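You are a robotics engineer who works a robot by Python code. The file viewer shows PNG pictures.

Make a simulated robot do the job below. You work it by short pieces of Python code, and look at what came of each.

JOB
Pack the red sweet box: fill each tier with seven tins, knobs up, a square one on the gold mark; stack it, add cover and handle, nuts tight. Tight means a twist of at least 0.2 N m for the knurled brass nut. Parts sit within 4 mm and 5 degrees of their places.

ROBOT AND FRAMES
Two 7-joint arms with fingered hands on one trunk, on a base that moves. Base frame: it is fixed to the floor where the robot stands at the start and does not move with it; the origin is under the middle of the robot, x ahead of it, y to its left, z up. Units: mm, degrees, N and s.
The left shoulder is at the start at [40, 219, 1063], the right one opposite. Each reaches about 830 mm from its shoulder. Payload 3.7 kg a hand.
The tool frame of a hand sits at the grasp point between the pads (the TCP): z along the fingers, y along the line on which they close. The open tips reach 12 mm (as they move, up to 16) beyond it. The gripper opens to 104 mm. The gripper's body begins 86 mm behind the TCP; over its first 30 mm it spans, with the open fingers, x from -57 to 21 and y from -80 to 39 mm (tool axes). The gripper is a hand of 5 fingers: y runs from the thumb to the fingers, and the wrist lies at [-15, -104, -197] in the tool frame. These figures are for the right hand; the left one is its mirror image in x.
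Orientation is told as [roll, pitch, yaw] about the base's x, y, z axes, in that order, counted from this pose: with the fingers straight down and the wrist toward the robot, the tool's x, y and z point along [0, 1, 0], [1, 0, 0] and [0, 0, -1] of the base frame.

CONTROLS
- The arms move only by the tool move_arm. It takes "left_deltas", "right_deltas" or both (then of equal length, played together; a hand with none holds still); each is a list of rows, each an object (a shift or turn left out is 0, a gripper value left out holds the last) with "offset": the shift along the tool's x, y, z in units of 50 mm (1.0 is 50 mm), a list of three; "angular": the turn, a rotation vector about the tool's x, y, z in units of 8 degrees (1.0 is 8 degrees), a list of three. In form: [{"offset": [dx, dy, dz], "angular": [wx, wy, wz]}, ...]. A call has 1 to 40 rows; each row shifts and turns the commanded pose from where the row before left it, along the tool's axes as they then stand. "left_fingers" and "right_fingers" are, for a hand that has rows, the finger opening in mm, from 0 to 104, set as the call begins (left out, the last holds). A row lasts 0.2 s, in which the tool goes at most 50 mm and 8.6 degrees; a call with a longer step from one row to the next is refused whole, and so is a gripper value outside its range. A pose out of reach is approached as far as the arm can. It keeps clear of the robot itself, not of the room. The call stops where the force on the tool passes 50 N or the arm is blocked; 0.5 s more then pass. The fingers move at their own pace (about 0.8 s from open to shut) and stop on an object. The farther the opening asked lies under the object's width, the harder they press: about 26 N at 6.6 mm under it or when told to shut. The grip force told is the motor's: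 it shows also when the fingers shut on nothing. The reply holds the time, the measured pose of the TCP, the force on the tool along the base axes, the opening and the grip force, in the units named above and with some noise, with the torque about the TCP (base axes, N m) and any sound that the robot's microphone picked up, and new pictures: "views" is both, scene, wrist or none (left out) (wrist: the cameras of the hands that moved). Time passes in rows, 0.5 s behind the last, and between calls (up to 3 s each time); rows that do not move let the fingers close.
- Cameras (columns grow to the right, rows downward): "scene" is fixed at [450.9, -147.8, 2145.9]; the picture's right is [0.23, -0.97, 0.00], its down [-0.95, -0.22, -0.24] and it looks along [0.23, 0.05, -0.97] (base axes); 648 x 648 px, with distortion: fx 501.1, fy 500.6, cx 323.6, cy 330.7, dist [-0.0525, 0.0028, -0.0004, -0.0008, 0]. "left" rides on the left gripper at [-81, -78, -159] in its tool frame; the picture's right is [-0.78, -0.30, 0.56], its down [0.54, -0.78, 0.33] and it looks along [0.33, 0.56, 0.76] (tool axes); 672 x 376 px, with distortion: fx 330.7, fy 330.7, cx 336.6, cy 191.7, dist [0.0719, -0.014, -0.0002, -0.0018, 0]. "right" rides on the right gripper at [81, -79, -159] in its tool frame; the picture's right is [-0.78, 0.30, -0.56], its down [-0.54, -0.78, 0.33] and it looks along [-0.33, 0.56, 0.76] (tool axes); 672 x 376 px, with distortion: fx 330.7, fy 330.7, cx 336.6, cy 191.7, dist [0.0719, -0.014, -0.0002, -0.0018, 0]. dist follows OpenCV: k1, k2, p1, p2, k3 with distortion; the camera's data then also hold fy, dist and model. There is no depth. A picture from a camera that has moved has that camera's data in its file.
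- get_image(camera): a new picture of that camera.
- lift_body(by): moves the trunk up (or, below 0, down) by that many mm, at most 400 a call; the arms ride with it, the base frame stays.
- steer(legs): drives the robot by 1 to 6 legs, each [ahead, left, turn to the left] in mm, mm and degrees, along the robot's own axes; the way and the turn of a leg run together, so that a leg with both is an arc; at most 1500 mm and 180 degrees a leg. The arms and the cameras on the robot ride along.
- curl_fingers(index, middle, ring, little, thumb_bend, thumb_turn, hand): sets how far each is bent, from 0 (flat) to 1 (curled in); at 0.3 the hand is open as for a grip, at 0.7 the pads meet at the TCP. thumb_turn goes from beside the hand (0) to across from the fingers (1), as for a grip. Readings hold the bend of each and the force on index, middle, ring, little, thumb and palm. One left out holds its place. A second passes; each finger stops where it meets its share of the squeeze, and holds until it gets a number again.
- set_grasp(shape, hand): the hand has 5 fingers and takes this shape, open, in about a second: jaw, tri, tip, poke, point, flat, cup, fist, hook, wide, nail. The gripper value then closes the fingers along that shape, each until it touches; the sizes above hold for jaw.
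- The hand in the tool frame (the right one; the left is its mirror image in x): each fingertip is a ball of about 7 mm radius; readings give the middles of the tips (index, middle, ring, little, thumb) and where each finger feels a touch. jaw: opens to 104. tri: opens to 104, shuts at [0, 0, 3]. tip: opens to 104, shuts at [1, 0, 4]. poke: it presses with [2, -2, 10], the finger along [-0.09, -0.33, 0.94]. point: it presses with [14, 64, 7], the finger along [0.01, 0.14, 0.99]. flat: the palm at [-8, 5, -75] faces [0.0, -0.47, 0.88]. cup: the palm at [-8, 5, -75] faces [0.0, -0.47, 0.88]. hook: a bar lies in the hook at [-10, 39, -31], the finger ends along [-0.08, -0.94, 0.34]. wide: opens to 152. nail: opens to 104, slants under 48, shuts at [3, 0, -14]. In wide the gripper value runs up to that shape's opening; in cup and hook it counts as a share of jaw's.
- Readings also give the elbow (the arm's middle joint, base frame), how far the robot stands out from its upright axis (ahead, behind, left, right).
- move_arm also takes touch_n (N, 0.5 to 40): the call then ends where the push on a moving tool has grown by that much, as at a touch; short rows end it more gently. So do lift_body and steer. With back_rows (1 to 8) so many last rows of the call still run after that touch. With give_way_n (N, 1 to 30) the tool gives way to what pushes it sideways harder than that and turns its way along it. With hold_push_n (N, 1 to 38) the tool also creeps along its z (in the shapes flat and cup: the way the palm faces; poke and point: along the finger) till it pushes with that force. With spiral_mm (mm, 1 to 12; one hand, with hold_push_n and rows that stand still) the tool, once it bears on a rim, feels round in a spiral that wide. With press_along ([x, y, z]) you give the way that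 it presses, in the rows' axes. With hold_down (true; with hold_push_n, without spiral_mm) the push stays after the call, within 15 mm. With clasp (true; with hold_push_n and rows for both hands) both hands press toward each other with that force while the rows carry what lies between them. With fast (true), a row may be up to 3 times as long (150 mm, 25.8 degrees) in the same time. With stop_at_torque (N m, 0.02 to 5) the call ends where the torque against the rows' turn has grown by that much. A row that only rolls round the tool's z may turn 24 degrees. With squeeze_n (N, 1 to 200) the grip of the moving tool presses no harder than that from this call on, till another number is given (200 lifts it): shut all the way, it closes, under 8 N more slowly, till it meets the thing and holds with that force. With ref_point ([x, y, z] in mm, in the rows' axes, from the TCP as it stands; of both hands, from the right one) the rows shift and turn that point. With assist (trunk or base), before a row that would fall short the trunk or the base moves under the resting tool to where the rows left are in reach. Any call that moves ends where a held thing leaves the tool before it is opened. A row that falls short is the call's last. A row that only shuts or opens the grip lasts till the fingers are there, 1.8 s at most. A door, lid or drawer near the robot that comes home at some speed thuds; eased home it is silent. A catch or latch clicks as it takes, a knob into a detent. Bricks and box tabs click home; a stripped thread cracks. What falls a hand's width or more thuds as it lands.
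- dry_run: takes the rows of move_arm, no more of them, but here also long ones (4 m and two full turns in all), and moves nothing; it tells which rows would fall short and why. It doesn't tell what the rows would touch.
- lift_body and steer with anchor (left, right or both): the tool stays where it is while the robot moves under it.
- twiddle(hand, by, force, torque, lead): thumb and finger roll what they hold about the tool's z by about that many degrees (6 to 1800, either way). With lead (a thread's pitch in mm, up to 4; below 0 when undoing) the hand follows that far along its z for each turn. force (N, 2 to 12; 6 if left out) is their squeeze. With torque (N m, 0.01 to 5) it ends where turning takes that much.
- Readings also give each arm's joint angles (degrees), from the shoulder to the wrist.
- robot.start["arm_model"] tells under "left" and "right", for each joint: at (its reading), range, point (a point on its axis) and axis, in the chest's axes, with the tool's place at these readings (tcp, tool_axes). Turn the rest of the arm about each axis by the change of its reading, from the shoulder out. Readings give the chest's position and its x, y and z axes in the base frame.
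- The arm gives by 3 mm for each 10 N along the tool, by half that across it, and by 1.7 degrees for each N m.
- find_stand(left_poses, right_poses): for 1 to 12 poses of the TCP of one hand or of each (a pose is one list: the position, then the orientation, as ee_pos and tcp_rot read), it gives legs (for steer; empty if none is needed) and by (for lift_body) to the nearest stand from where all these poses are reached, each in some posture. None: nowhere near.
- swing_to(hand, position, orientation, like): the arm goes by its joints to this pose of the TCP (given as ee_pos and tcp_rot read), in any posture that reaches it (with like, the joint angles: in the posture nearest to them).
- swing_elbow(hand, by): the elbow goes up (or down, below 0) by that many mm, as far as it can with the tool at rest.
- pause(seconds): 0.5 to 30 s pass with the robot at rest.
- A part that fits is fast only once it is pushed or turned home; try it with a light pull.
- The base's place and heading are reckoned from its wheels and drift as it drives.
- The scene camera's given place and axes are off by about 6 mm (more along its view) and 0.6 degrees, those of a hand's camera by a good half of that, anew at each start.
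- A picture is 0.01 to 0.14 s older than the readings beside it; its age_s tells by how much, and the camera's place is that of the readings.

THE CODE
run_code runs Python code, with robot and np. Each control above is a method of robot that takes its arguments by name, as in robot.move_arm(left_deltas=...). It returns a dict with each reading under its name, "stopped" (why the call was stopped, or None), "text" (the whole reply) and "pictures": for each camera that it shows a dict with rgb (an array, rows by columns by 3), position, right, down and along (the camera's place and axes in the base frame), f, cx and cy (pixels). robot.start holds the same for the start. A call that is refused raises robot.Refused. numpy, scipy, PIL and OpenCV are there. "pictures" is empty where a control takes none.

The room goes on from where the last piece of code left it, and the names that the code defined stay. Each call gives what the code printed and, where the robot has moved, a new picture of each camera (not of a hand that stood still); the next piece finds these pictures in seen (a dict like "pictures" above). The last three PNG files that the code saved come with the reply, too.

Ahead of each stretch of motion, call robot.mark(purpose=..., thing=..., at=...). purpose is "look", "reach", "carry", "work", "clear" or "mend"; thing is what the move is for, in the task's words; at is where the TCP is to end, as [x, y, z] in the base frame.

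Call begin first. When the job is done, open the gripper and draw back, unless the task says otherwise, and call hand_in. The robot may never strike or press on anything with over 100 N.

Request:
begin()

```text
The code runs in /workdir/runs/start0.
clock: 0.0
left_ee_pos: [342.2, 254.4, 1173.8]
left_tcp_rot: [-0.1, -0.1, 0.1]
left_force: [0.3, -0.1, -1.0]
left_moment: [0.01, -0.01, 0.01]
left_opening: 103.6
left_grasp_force: 0.0
left_shape: jaw
left_bend: [0.3, 0.3, 0.3, 0.3, 0.3, 0.97]
left_finger forces: [0.1, 0.0, 0.0, 0.0, 0.0, 0.0]
left_fingertips: [[-6.6, 57.9, 3.9], [11.2, 59.5, 4.3], [28.3, 60.2, -0.3], [43.9, 57.2, -19.1], [0.5, -58.6, 1.7]]
left_joint angles: [7.1, 130.1, 38.3, 113.1, 122.1, -78.4, 43.0]
left_elbow: [27.0, 454.4, 1275.4]
right_ee_pos: [515.4, -99.8, 1196.3]
right_tcp_rot: [0.0, 0.1, 0.1]
right_force: [-0.3, -0.6, -0.4]
right_moment: [0.04, 0.05, -0.03]
right_opening: 103.6
right_grasp_force: 0.1
right_shape: jaw
right_bend: [0.3, 0.3, 0.3, 0.3, 0.3, 0.97]
right_finger forces: [0.1, 0.0, 0.0, 0.1, 0.0, 0.0]
right_fingertips: [[6.0, 58.6, 3.4], [-10.5, 58.7, 3.9], [-28.4, 59.4, 0.1], [-43.1, 56.9, -18.7], [-0.4, -59.2, 3.0]]
right_joint angles: [121.0, 22.5, -71.7, 75.2, -99.7, 103.9, -129.4]
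right_elbow: [293.8, -323.5, 1221.5]
trunk travel left (down, up): [-300.0, 171.0]
robot x, y, heading: [-0.3, 0.4, -0.0]
stands out: [592.0, 399.0, 534.0, 398.0]
chest position: [-0.2, 1.4, 1062.2]
chest axes: [[1.0, 0.0, -0.0008], [0.0, 1.0, -0.0008], [0.0008, 0.0008, 1.0]]
at 0 s; pictures: scene, right, left
```

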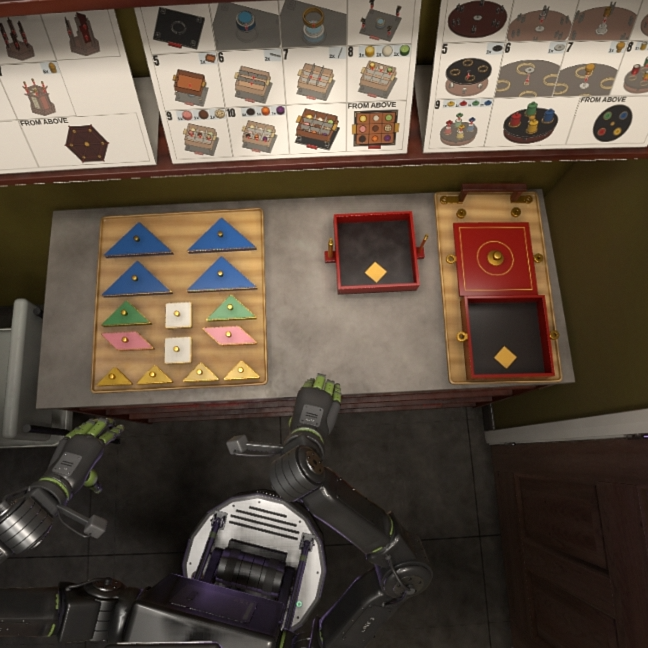

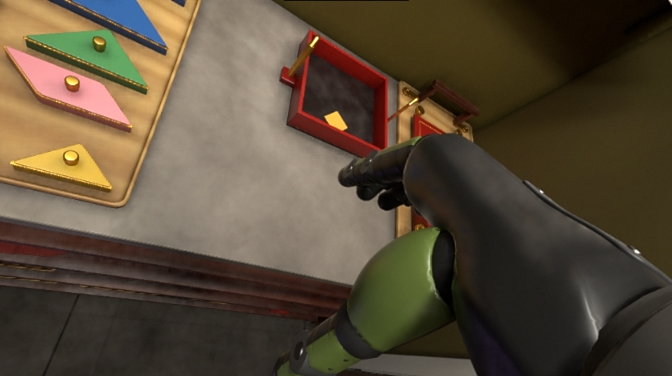

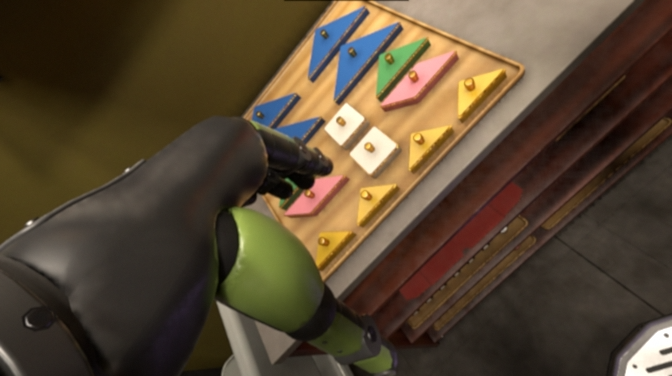

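```python
from PIL import Image
import cv2, json
S=robot.start
print(S.keys())
for k,v in S['pictures'].items():
    print(k,{a:b for a,b in v.items() if a!='rgb'})
print(S['arm_model'])
def crop(rgb,x0,y0,x1,y1,s,name):
    im=Image.fromarray(rgb[y0:y1,x0:x1]).resize((int((x1-x0)*s),int((y1-y0)*s)),Image.BICUBIC); im.save(name)
sc=S['pictures']['scene']['rgb']
crop(sc,310,170,580,400,4.5,'a.png')
crop(sc,80,195,280,400,5.5,'b.png')
crop(sc,0,0,648,180,2.5,'c.png')
```

```text
dict_keys(['stopped', 'text', 'clock', 'left_ee_pos', 'left_tcp_rot', 'left_force', 'left_moment', 'left_opening', 'left_grasp_force', 'left_shape', 'left_bend', 'left_finger forces', 'left_fingertips', 'left_joint angles', 'left_elbow', 'right_ee_pos', 'right_tcp_rot', 'right_force', 'right_moment', 'right_opening', 'right_grasp_force', 'right_shape', 'right_bend', 'right_finger forces', 'right_fingertips', 'right_joint angles', 'right_elbow', 'trunk travel left (down, up)', 'robot x, y, heading', 'stands out', 'chest position', 'chest axes', 'pictures', 'arm_model'])
scene {'position': array([ 450.9, -147.8, 2145.9]), 'right': array([ 0.2284, -0.9736,  0.    ]), 'down': array([-0.9456, -0.2218, -0.2382]), 'along': array([ 0.2319,  0.0544, -0.9712]), 'f': 501.1, 'cx': 323.6, 'cy': 330.7, 'fy': 500.6, 'dist': array([-0.0525,  0.0028, -0.0004, -0.0008,  0.    ]), 'model': 'radial', 'age_s': 0.052}
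right {'position': array([ 437.2,  -17.8, 1355.9]), 'right': array([ 0.2965, -0.7752,  0.5577]), 'down': array([-0.7762, -0.5358, -0.3321]), 'along': array([ 0.5563, -0.3345, -0.7606]), 'f': 330.7, 'cx': 336.6, 'cy': 191.7, 'fy': 330.7, 'dist': array([ 0.0719, -0.014 , -0.0002, -0.0018,  0.    ]), 'model': 'radial', 'age_s': 0.045}
left {'position': array([ 263.3,  173.7, 1332.2]), 'right': array([-0.295 , -0.7769, -0.5562]), 'down': array([-0.7785,  0.5329, -0.3317]), 'along': array([ 0.5541,  0.3351, -0.762 ]), 'f': 330.7, 'cx': 336.6, 'cy': 191.7, 'fy': 330.7, 'dist': array([ 0.0719, -0.014 , -0.0002, -0.0018,  0.    ]), 'model': 'radial', 'age_s': 0.046}
{'left': {'at': [7.09, 130.12, 38.28, 113.06, 122.13, -78.39, 42.99], 'range': [[-66.0, 170.0], [-23.0, 147.0], [-147.0, 147.0], [2.0, 144.0], [-164.0, 164.0], [-115.0, 115.0], [-172.0, 172.0]], 'point': [[39.1, 149.7, 0.7], [39.1, 218.2, 0.8], [31.5, 291.0, 61.7], [28.1, 452.6, 215.2], [97.3, 401.1, 256.8], [235.5, 268.3, 310.8], [268.6, 268.3, 266.9]], 'axis': [[0.0, -1.0, -0.0008], [0.9922, -0.0001, 0.1243], [0.0801, -0.7642, -0.64], [0.6893, 0.5063, -0.5182], [-0.6939, 0.6671, -0.2713], [-0.543, -0.7321, -0.4113], [-0.6029, -0.001, 0.7978]], 'slides': [False, False, False, False, False, False, False], 'tcp': [340.2, 253.5, 113.7], 'tool_axes': [[-0.0014, 1.0, 0.0002], [1.0, 0.0014, 0.0014], [0.0014, 0.0002, -1.0]]}, 'right': {'at': [120.99, 22.54, -71.67, 75.23, -99.66, 103.92, -129.4], 'range': [[-66.0, 170.0], [-23.0, 147.0], [-147.0, 147.0], [2.0, 144.0], [-164.0, 164.0], [-115.0, 115.0], [-172.0, 172.0]], 'point': [[39.1, -151.5, 0.5], [39.1, -220.0, 0.4], [114.5, -256.5, 45.7], [293.2, -324.2, 160.5], [340.2, -265.9, 220.3], [409.1, -116.6, 332.6], [442.3, -116.5, 288.6]], 'axis': [[0.0, -1.0, -0.0008], [0.5156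, 0.0007, -0.8568], [0.7914, -0.3837, 0.4759], [-0.5927, -0.2911, 0.751], [0.3464, 0.7496, 0.564], [-0.6173, 0.6349, -0.4646], [0.6022, 0.0014, -0.7983]], 'slides': [False, False, False, False, False, False, False], 'tcp': [513.7, -101.3, 135.4], 'tool_axes': [[-0.0007, 1.0, 0.0012], [1.0, 0.0007, 0.0005], [0.0005, 0.0012, -1.0]]}}
at 0 s; pictures: a.png, b.png, c.png
```

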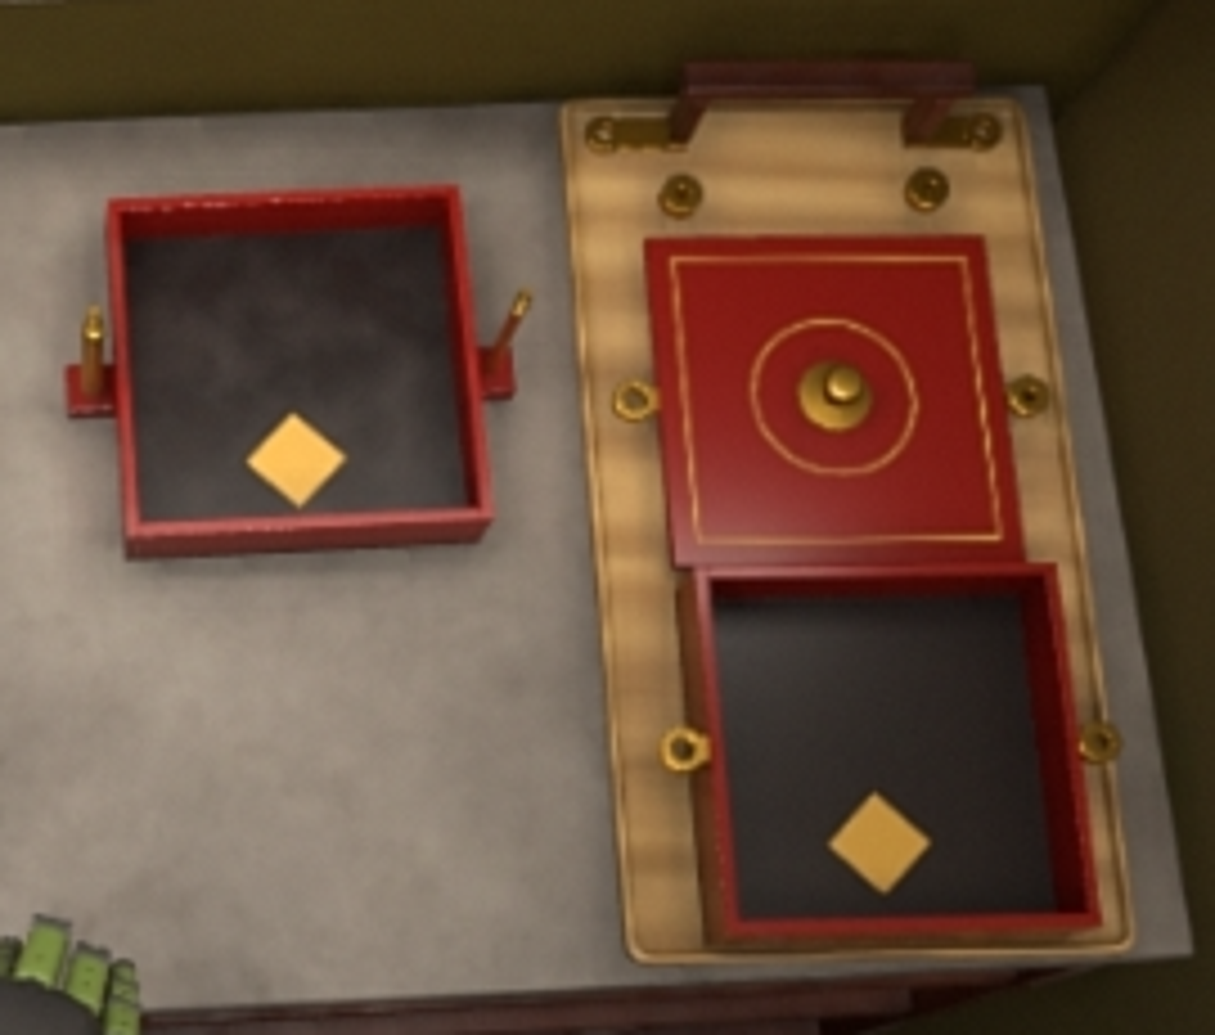

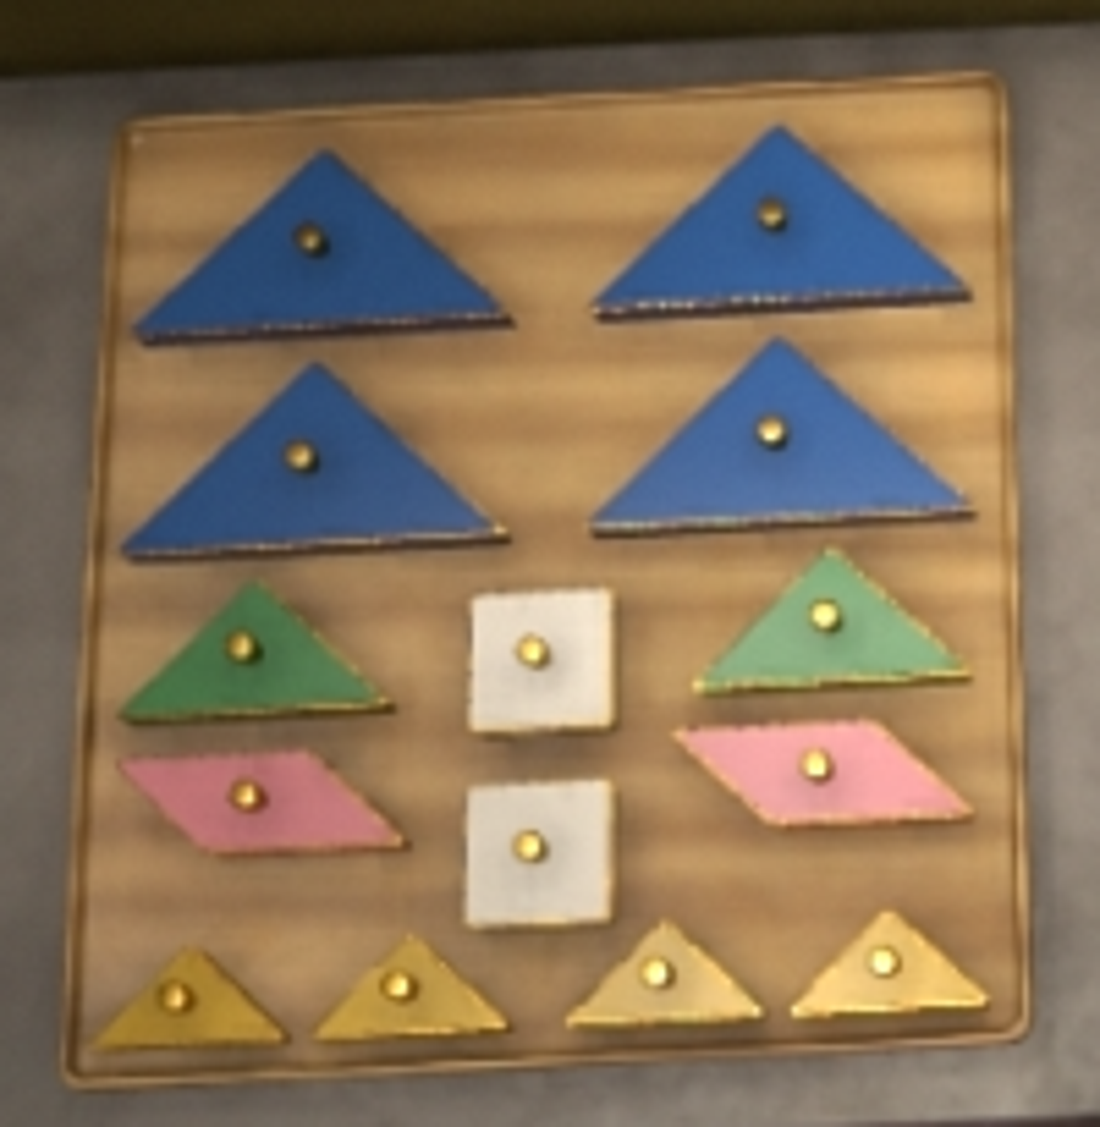

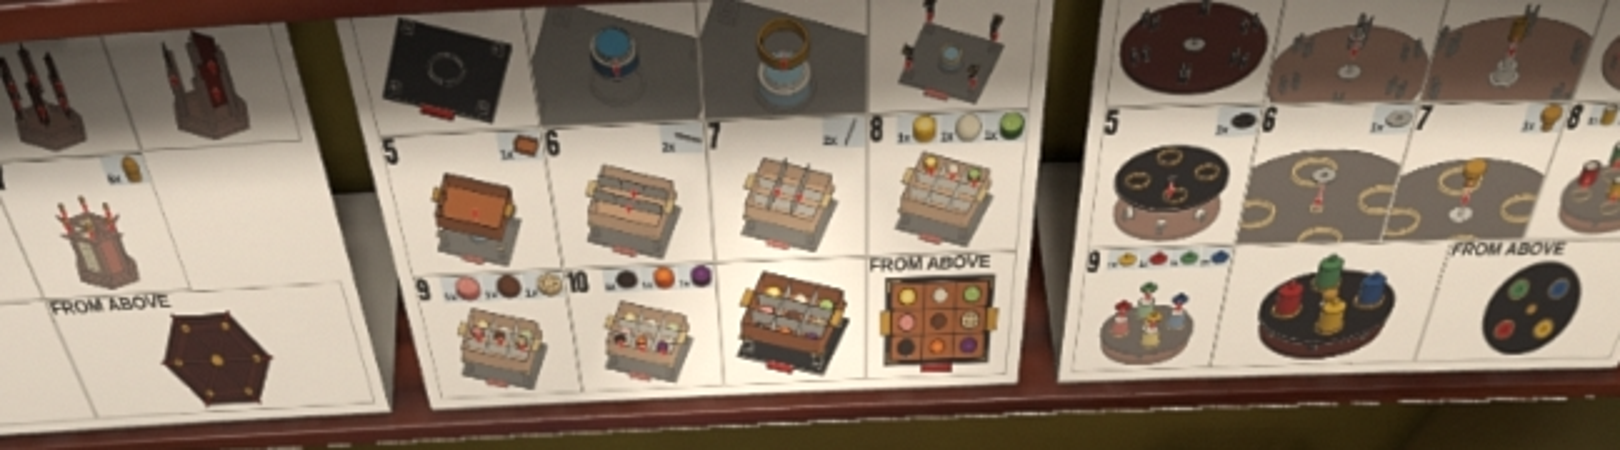

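```python
from scipy.spatial.transform import Rotation as Rot
from scipy.optimize import least_squares
np.set_printoptions(precision=1,suppress=True,linewidth=200)
def camR(c):
    R=np.array([c['right'],c['down'],c['along']]).T
    u,_,vt=np.linalg.svd(R); return u@vt
def Kc(c): return np.array([[c['f'],0,c['cx']],[0,c['fy'],c['cy']],[0,0,1.]])
def proj(c,P):
    P=np.atleast_2d(np.array(P,float)); q=(P-c['position'])@camR(c)
    x=q[:,0]/q[:,2]; y=q[:,1]/q[:,2]; k1,k2,p1,p2,k3=c['dist']; r2=x*x+y*y
    d=1+k1*r2+k2*r2*r2+k3*r2**3
    xd=x*d+2*p1*x*y+p2*(r2+2*x*x); yd=y*d+p1*(r2+2*y*y)+2*p2*x*y
    return np.c_[c['f']*xd+c['cx'],c['fy']*yd+c['cy']]
def ray(c,uv):
    uv=np.array(uv,float).reshape(-1,1,2)
    n=cv2.undistortPointsIter(uv,Kc(c),np.array(c['dist'],float),None,None,(3,50,1e-9)).reshape(-1,2)
    d=np.c_[n,np.ones(len(n))]@camR(c).T
    return d/np.linalg.norm(d,axis=1,keepdims=True)
def onz(c,uv,z):
    d=ray(c,uv); t=(z-c['position'][2])/d[:,2]
    return c['position']+d*t[:,None]
def tri(obs):
    A=np.zeros((3,3));b=np.zeros(3)
    for c,uv in obs:
        d=ray(c,uv)[0];M=np.eye(3)-np.outer(d,d);A+=M;b+=M@c['position']
    P=np.linalg.solve(A,b)
    return P,[proj(c,P)[0]-np.array(uv) for c,uv in obs]
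def avg(cam,n=8):
    ims=[]
    for i in range(n):
        r=robot.get_image(camera=cam)
        c=r['pictures'][cam] if 'pictures' in r else r
        ims.append(c['rgb'].astype(float))
    c=dict(c); c['rgb']=np.mean(ims,0).round().astype(np.uint8); return c
sc0=avg('scene'); r0=avg('right'); l0=avg('left')
print(robot.get_image(camera='scene').keys())
crop(r0['rgb'],0,0,240,220,5,'a.png')
crop(r0['rgb'],260,20,490,240,5,'b.png')
crop(l0['rgb'],230,0,540,290,4,'c.png')
```

```text
dict_keys(['stopped', 'text', 'taken', 'pictures'])
at 0 s; pictures: a.png, b.png, c.png
```

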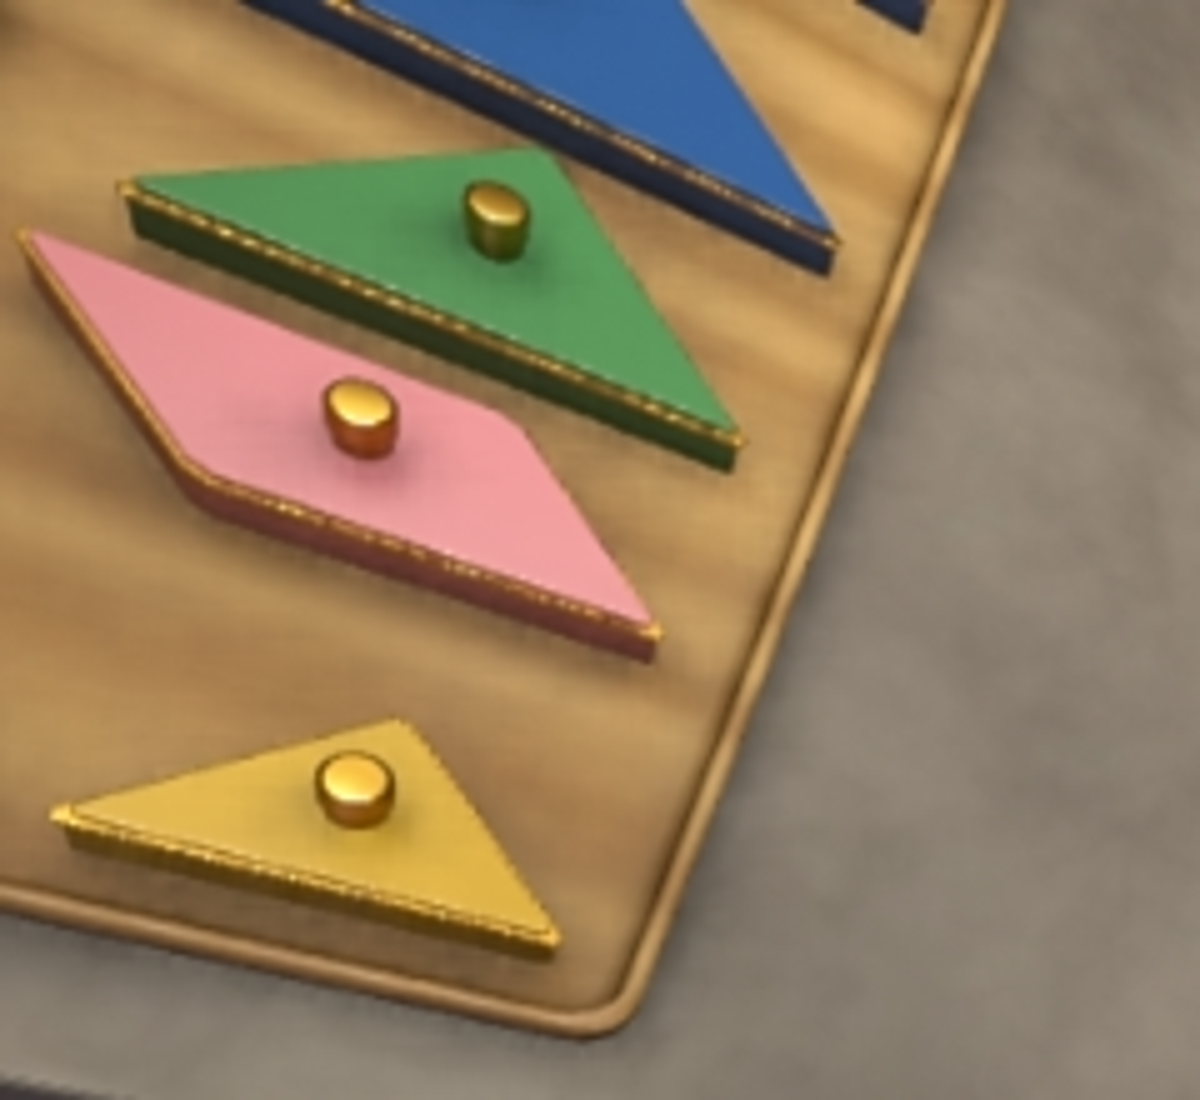

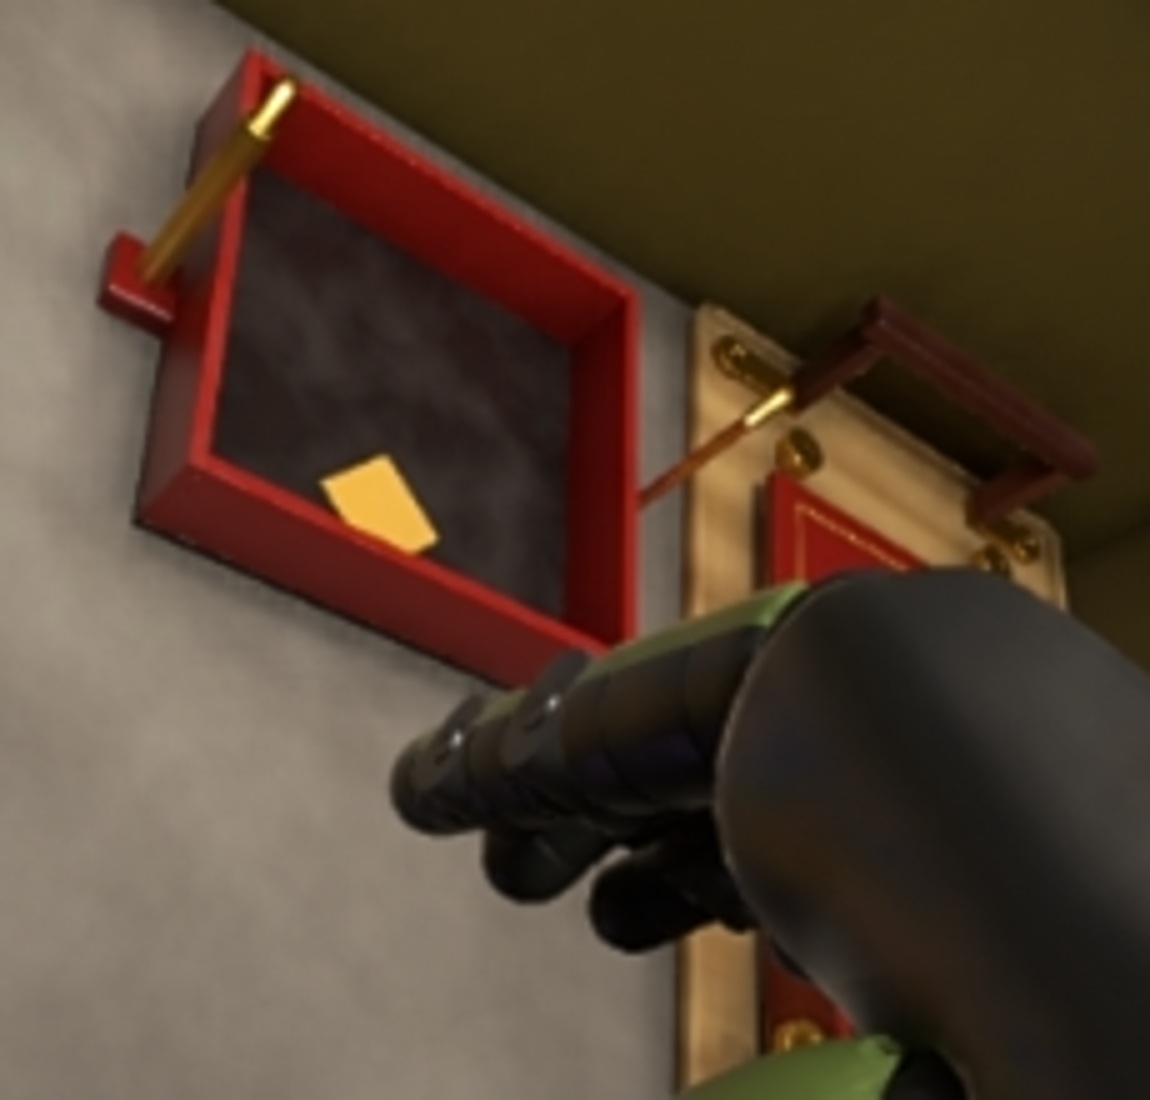

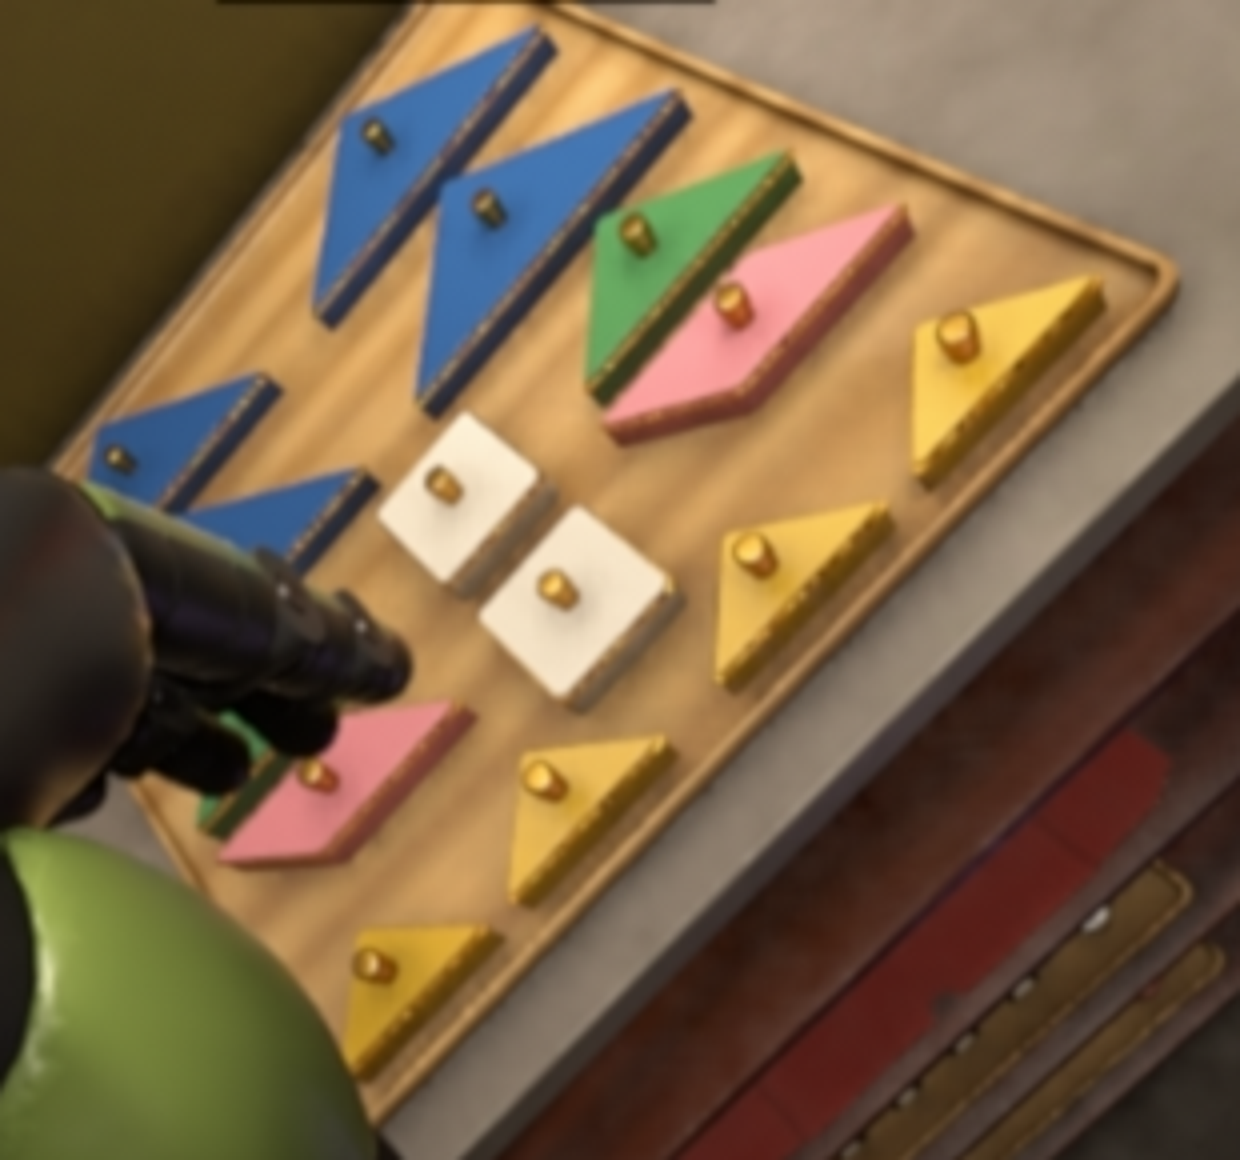

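```python
def cp(x0,y0,s): return lambda X,Y: (x0+(X+.5)/s-.5,y0+(Y+.5)/s-.5)
sA=cp(310,170,4.5); sB=cp(80,195,5.5); rA=cp(0,0,5); rB=cp(260,20,5); lA=cp(230,0,4)
pts={
'kG2':[(sc0,sB(825,613)),(r0,rA(496,205)),(l0,lA(635,228))],
'kP2':[(sc0,sB(816,763)),(r0,rA(360,403)),(l0,lA(730,298))],
'kY4':[(sc0,sB(883,959)),(r0,rA(355,780)),(l0,lA(955,330))],
'kY3':[(sc0,sB(655,970)),(l0,lA(750,549))],
'kY2':[(sc0,sB(398,984)),(l0,lA(539,776))],
'kY1':[(sc0,sB(175,995)),(l0,lA(368,965))],
'kW1':[(sc0,sB(532,648)),(l0,lA(438,481))],
'kW2':[(sc0,sB(528,844)),(l0,lA(553,585))],
'kP1':[(sc0,sB(245,794)),(l0,lA(312,773))],
'kB4':[(sc0,sB(771,428)),(l0,lA(485,203))],
'kB2':[(sc0,sB(771,212)),(l0,lA(373,131))],
'kB1':[(sc0,sB(310,238)),(l0,lA(115,456))],
'G2r':[(sc0,sB(970,676)),(r0,rA(742,440)),(l0,lA(790,152))],
'G2l':[(sc0,sB(696,686)),(r0,rA(120,186)),(l0,lA(588,390))],
'P2r':[(sc0,sB(972,812)),(r0,rA(660,633)),(l0,lA(905,206))],
'P2l':[(sc0,sB(675,733)),(r0,rA(20,233)),(l0,lA(602,425))],
'Y4r':[(sc0,sB(988,1000)),(r0,rA(560,938)),(l0,lA(1098,279))],
'Y4l':[(sc0,sB(793,1011)),(r0,rA(55,815)),(l0,lA(916,474))],
'boxFL':[(sc0,sA(108,200)),(r0,rB(250,48))],
'boxFR':[(sc0,sA(459,185)),(r0,rB(638,293))],
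'boxNL':[(sc0,sA(125,535)),(r0,rB(192,462))],
'boxNLb':[(sc0,sA(127,558)),(r0,rB(137,520))],
'postL':[(sc0,sA(94,309)),(r0,rB(290,83))],
'postR':[(sc0,sA(526,294)),(r0,rB(788,393))],
'markT':[(sc0,sA(293,411)),(r0,rB(385,454))],
'markL':[(sc0,sA(246,461)),(r0,rB(320,482))],
'markR':[(sc0,sA(347,457)),(r0,rB(440,540))],
'nutL':[(sc0,sA(681,194)),(r0,rB(800,450))],
'hTL':[(sc0,sA(686,63)),(r0,rB(880,297))],
'hTR':[(sc0,sA(971,62)),(r0,rB(1100,455))],
}
P0={}
for k,o in pts.items():
    P,e=tri(o);P0[k]=P;print(k,P,np.array(e).ravel())
```

```text
kG2 [752.9 174.8 905.6] [-0.9  0.8  4.1 -0.1 -0.3  0.9]
kP2 [681.8 159.1 906.8] [-1.   0.8  4.5 -0.4 -0.1  0.8]
kY4 [600.1 104.3 906.3] [-1.   1.   4.7 -1.3 -0.   0.8]
kY3 [574.5 203.6 903.1] [-0.  -0.   0.1 -0. ]
kY2 [541.  317.5 903. ] [-0.3 -0.1  0.4 -0.1]
kY1 [511.9 419.2 899.6] [-0.7 -0.   0.8 -0.5]
kW1 [708.3 304.9 902.8] [-0.3 -0.1  0.5 -0.2]
kW2 [617.6 278.4 902.4] [-0.2 -0.1  0.2 -0.1]
kP1 [609.5 415.5 903.4] [-0.5 -0.1  0.6 -0.3]
kB4 [838.9 224.2 904.7] [-0.1 -0.1  0.2 -0.1]
kB2 [946.3 255.8 906.5] [-0.4 -0.2  0.5 -0.2]
kB1 [882.3 473.9 905.9] [-0.6 -0.1  0.6 -0.3]
G2r [743.8 104.7 890. ] [-1.2  0.2  2.9 -0.5  0.9  0.7]
G2l [707.9 228.8 889.3] [-0.9  0.9  4.9 -0.4 -0.1  0.7]
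P2r [679.7  86.4 888.4] [-1.1  0.6  3.7 -0.8  0.4  1. ]
P2l [682.9 230.8 891.5] [-0.7  1.1  4.9 -1.2  0.   0.9]
Y4r [595.7  56.4 887.3] [-1.1  0.7  4.1 -1.3  0.5  0.9]
Y4l [569.1 141.5 889.4] [-0.9  1.   5.1 -1.5 -0.   0.5]
boxFL [1070.9  -28.9  905.4] [-0.5 -0.2  0.5  0.6]
boxFR [1129.9 -234.4  905. ] [-0.1 -0.1  0.1  0.2]
boxNL [865.6 -87.7 904.8] [ 0.1  0.1 -0.1 -0.2]
boxNLb [868.  -88.7 857.5] [-0.3 -0.2  0.3  0.4]
postL [966.6 -43.9 979.9] [-0.3 -0.1  0.3  0.4]
postR [1029.9 -278.4  982.5] [ 0.  0. -0. -0.]
markT [ 982.  -166.8  859.8] [-0.1 -0.1  0.1  0.2]
markL [ 943.7 -145.8  859.8] [-0.1 -0.1  0.1  0.1]
markR [ 959.5 -205.   861.5] [-0. -0.  0.  0.]
nutL [1174.8 -373.3  871.1] [-0. -0.  0.  0.]
hTL [1225.2 -351.5  934.7] [ 0.1  0.  -0.  -0.1]
hTR [1264.2 -522.7  936.8] [ 0.9  0.9 -0.4 -1.2]
at 0 s; pictures: none, as the robot has not moved
```

```python
def gam(rgb,g=0.5): return (255*(rgb/255.)**g).astype(np.uint8)
crop(gam(r0['rgb']),0,0,672,376,2,'a.png')
crop(gam(l0['rgb']),0,0,672,376,2,'b.png')
crop(gam(sc0['rgb'],0.6),0,0,648,648,2,'c.png')
```

```text
at 0 s; pictures: a.png, b.png, c.png
```

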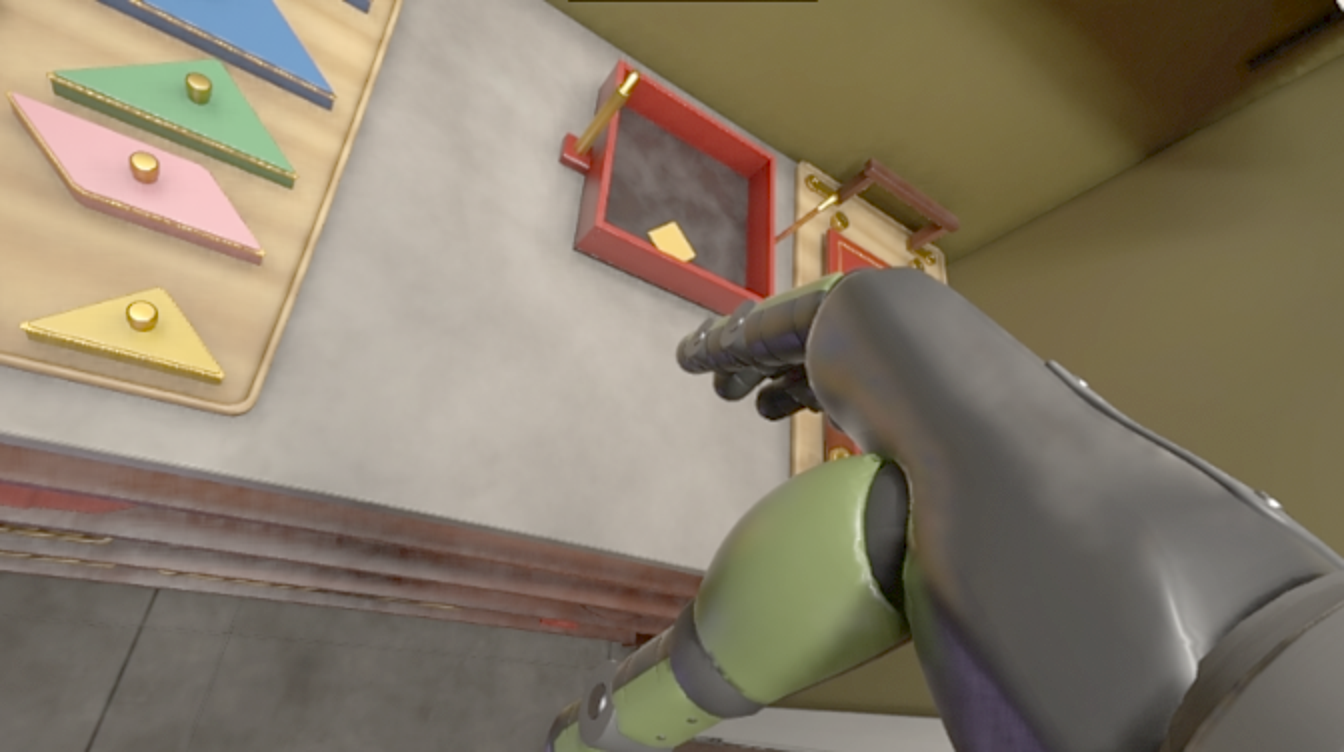

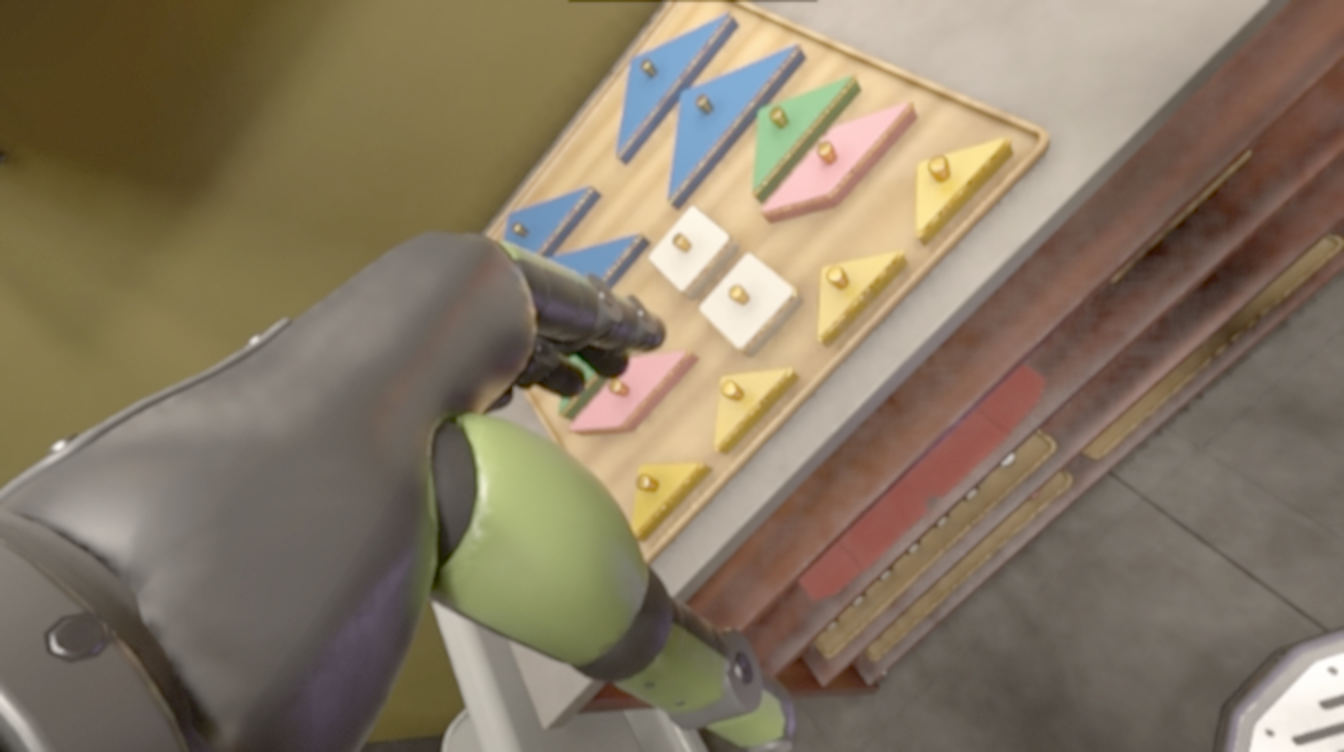

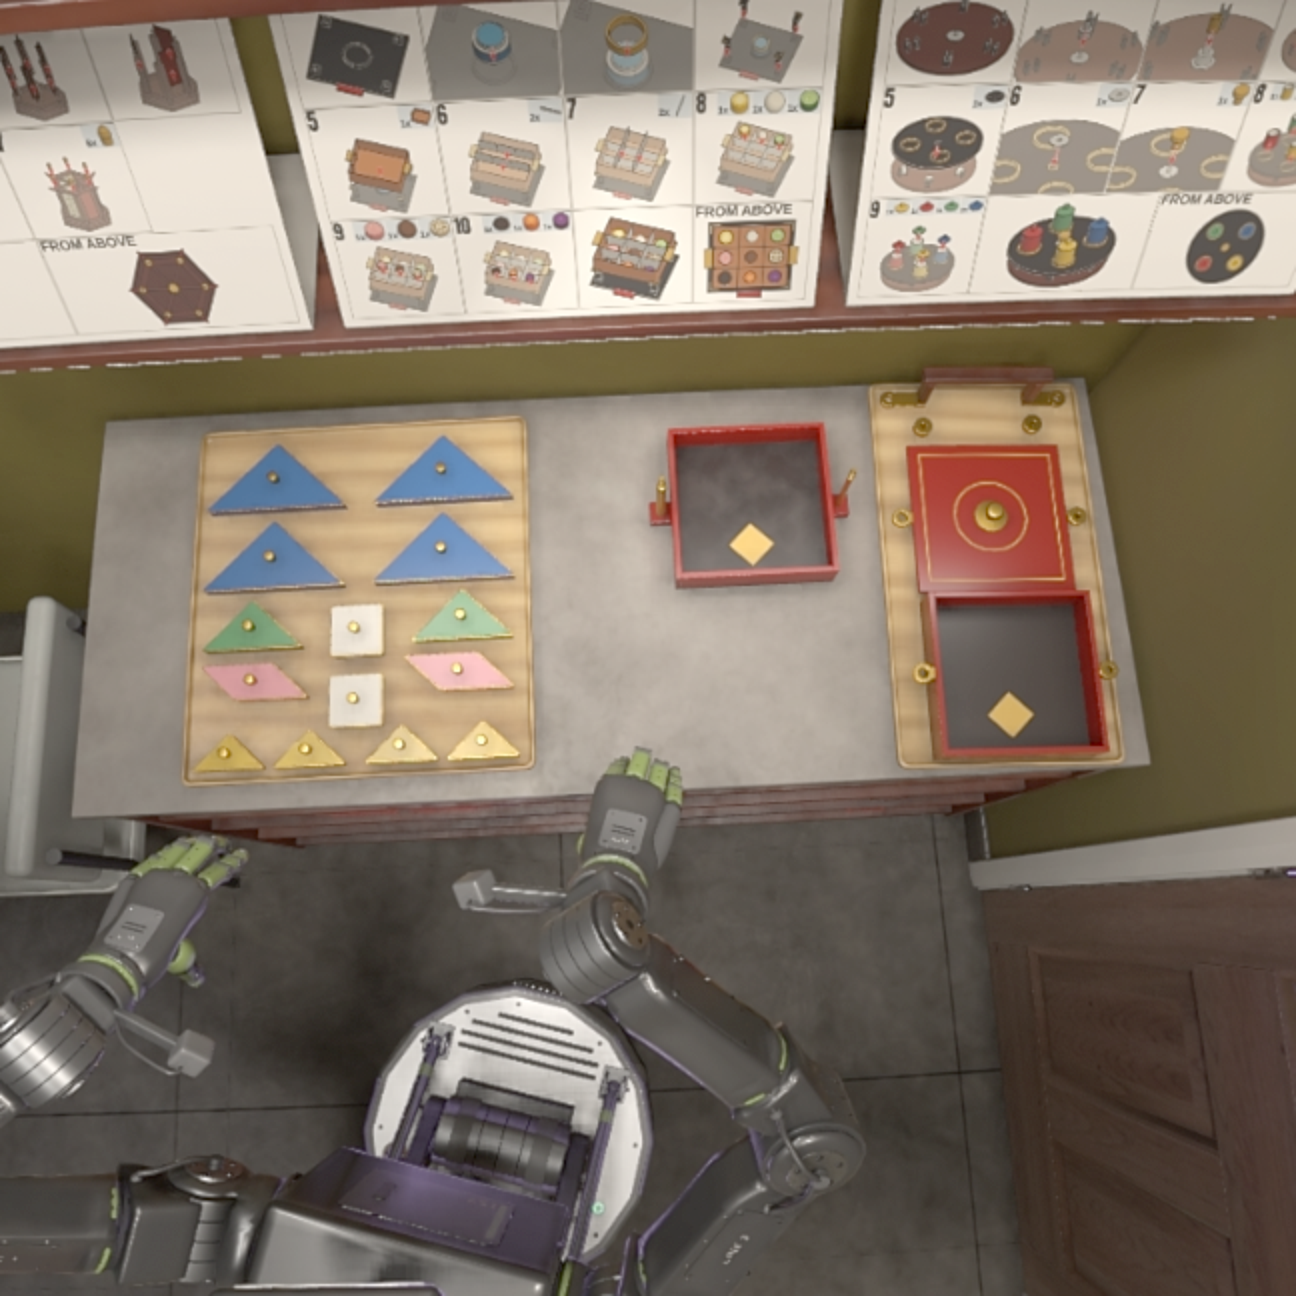

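```python
sC=cp(0,0,2)
th=np.radians(15.7); RT=np.array([[np.cos(th),np.sin(th),0],[-np.sin(th),np.cos(th),0],[0,0,1]])
T=lambda P:(np.atleast_2d(P)@RT.T)
print('table',T(onz(sc0,[sC(107,422),sC(1085,379),sC(1150,764),sC(73,816)],857)))
print('floor pts',T(onz(sc0,[sC(975,887),sC(965,815),sC(300,845),sC(960,812),sC(1000,1000),sC(1020,1290),sC(365,1130),sC(650,1140),sC(520,985)],0)))
print('base top',T(onz(sc0,[sC(365,1130),sC(652,1140),sC(520,983)],300)))
def ona(c,uv,a):
    d=T(ray(c,uv)); p=T(c['position'])[0]; t=(a-p[0])/d[:,0]; return p+d*t[:,None]
for a in (1130,1160):
  print('shelf back',a,ona(sc0,[sC(848,131),sC(282,155),sC(1140,325),sC(1095,378)],a))
  print('right cam',ona(r0,[sC(1343,3),sC(1250,65),sC(1335,20),sC(1150,155),sC(950,260),sC(1030,0)],a))
  print('left cam',ona(l0,[sC(0,155),sC(190,200),sC(300,0)],a))
for z in (1200,1250,1300,1350,1400):
    print(z,T(onz(sc0,[sC(640,338),sC(100,366),sC(1200,318)],z)))
print(T(ray(r0,[sC(1343,3)])),T(r0['position']))
crop(gam(r0['rgb'],0.35),560,0,672,90,8,'a.png')
crop(gam(sc0['rgb'],0.7),380,0,480,200,6,'b.png')
```

```text
table [[1097.5  480.4  857. ]
 [1103.3 -928.4  857. ]
 [ 543.2 -930.1  857. ]
 [ 536.2  476.1  857. ]]
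floor pts [[ 401.2 -955.3    0. ]
 [ 552.8 -951.     0. ]
 [ 551.2  468.4    0. ]
 [ 559.7 -940.9    0. ]
 [ 170.2 -982.     0. ]
 [-381.  -962.3    0. ]
 [ -22.7  321.1    0. ]
 [ -63.1 -249.3    0. ]
 [ 247.5    4.6    0. ]]
base top [[  35.6  239.3  300. ]
 [   0.7 -254.8  300. ]
 [ 271.4  -33.1  300. ]]
shelf back 1130 [[1130.  -495.7 1321.6]
 [1130.    66.4 1319.3]
 [1130.  -969.1  953.5]
 [1130.  -967.9  810.7]]
right cam [[1130.  -917.2 1321.1]
 [1130.  -928.6 1243.2]
 [1130.  -933.6 1310.6]
 [1130.  -984.1 1121.5]
 [1130.  -978.4  833.8]
 [1130.  -666.3 1150. ]]
left cam [[1130.   465.5 1254.1]
 [1130.   424.4 1125.6]
 [1130.   184.5 1146.2]]
shelf back 1160 [[1160.  -505.2 1288. ]
 [1160.    79.9 1285.6]
 [1160.  -997.8  904.9]
 [1160.  -996.6  756.3]]
right cam [[ 1160.   -950.   1319.7]
 [ 1160.   -961.9  1238.4]
 [ 1160.   -967.2  1308.7]
 [ 1160.  -1019.8  1111.7]
 [ 1160.  -1013.9   811.9]
 [ 1160.   -688.6  1141.4]]
left cam [[1160.   478.9 1251.3]
 [1160.   436.3 1118.1]
 [1160.   187.7 1139.5]]
1200 [[ 980.2 -281.8 1200. ]
 [ 977.3  296.6 1200. ]
 [ 985.  -892.4 1200. ]]
1250 [[ 949.2 -280.9 1250. ]
 [ 946.4  266.9 1250. ]
 [ 953.7 -859.2 1250. ]]
1300 [[ 918.2 -279.9 1300. ]
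 [ 915.6  237.3 1300. ]
 [ 922.5 -826.  1300. ]]
1350 [[ 887.3 -279.  1350. ]
 [ 884.8  207.7 1350. ]
 [ 891.3 -792.8 1350. ]]
1400 [[ 856.3 -278.1 1400. ]
 [ 854.   178.  1400. ]
 [ 860.  -759.6 1400. ]]
[[ 0.7 -0.7 -0. ]] [[ 416.1 -135.4 1355.9]]
at 0 s; pictures: a.png, b.png
```

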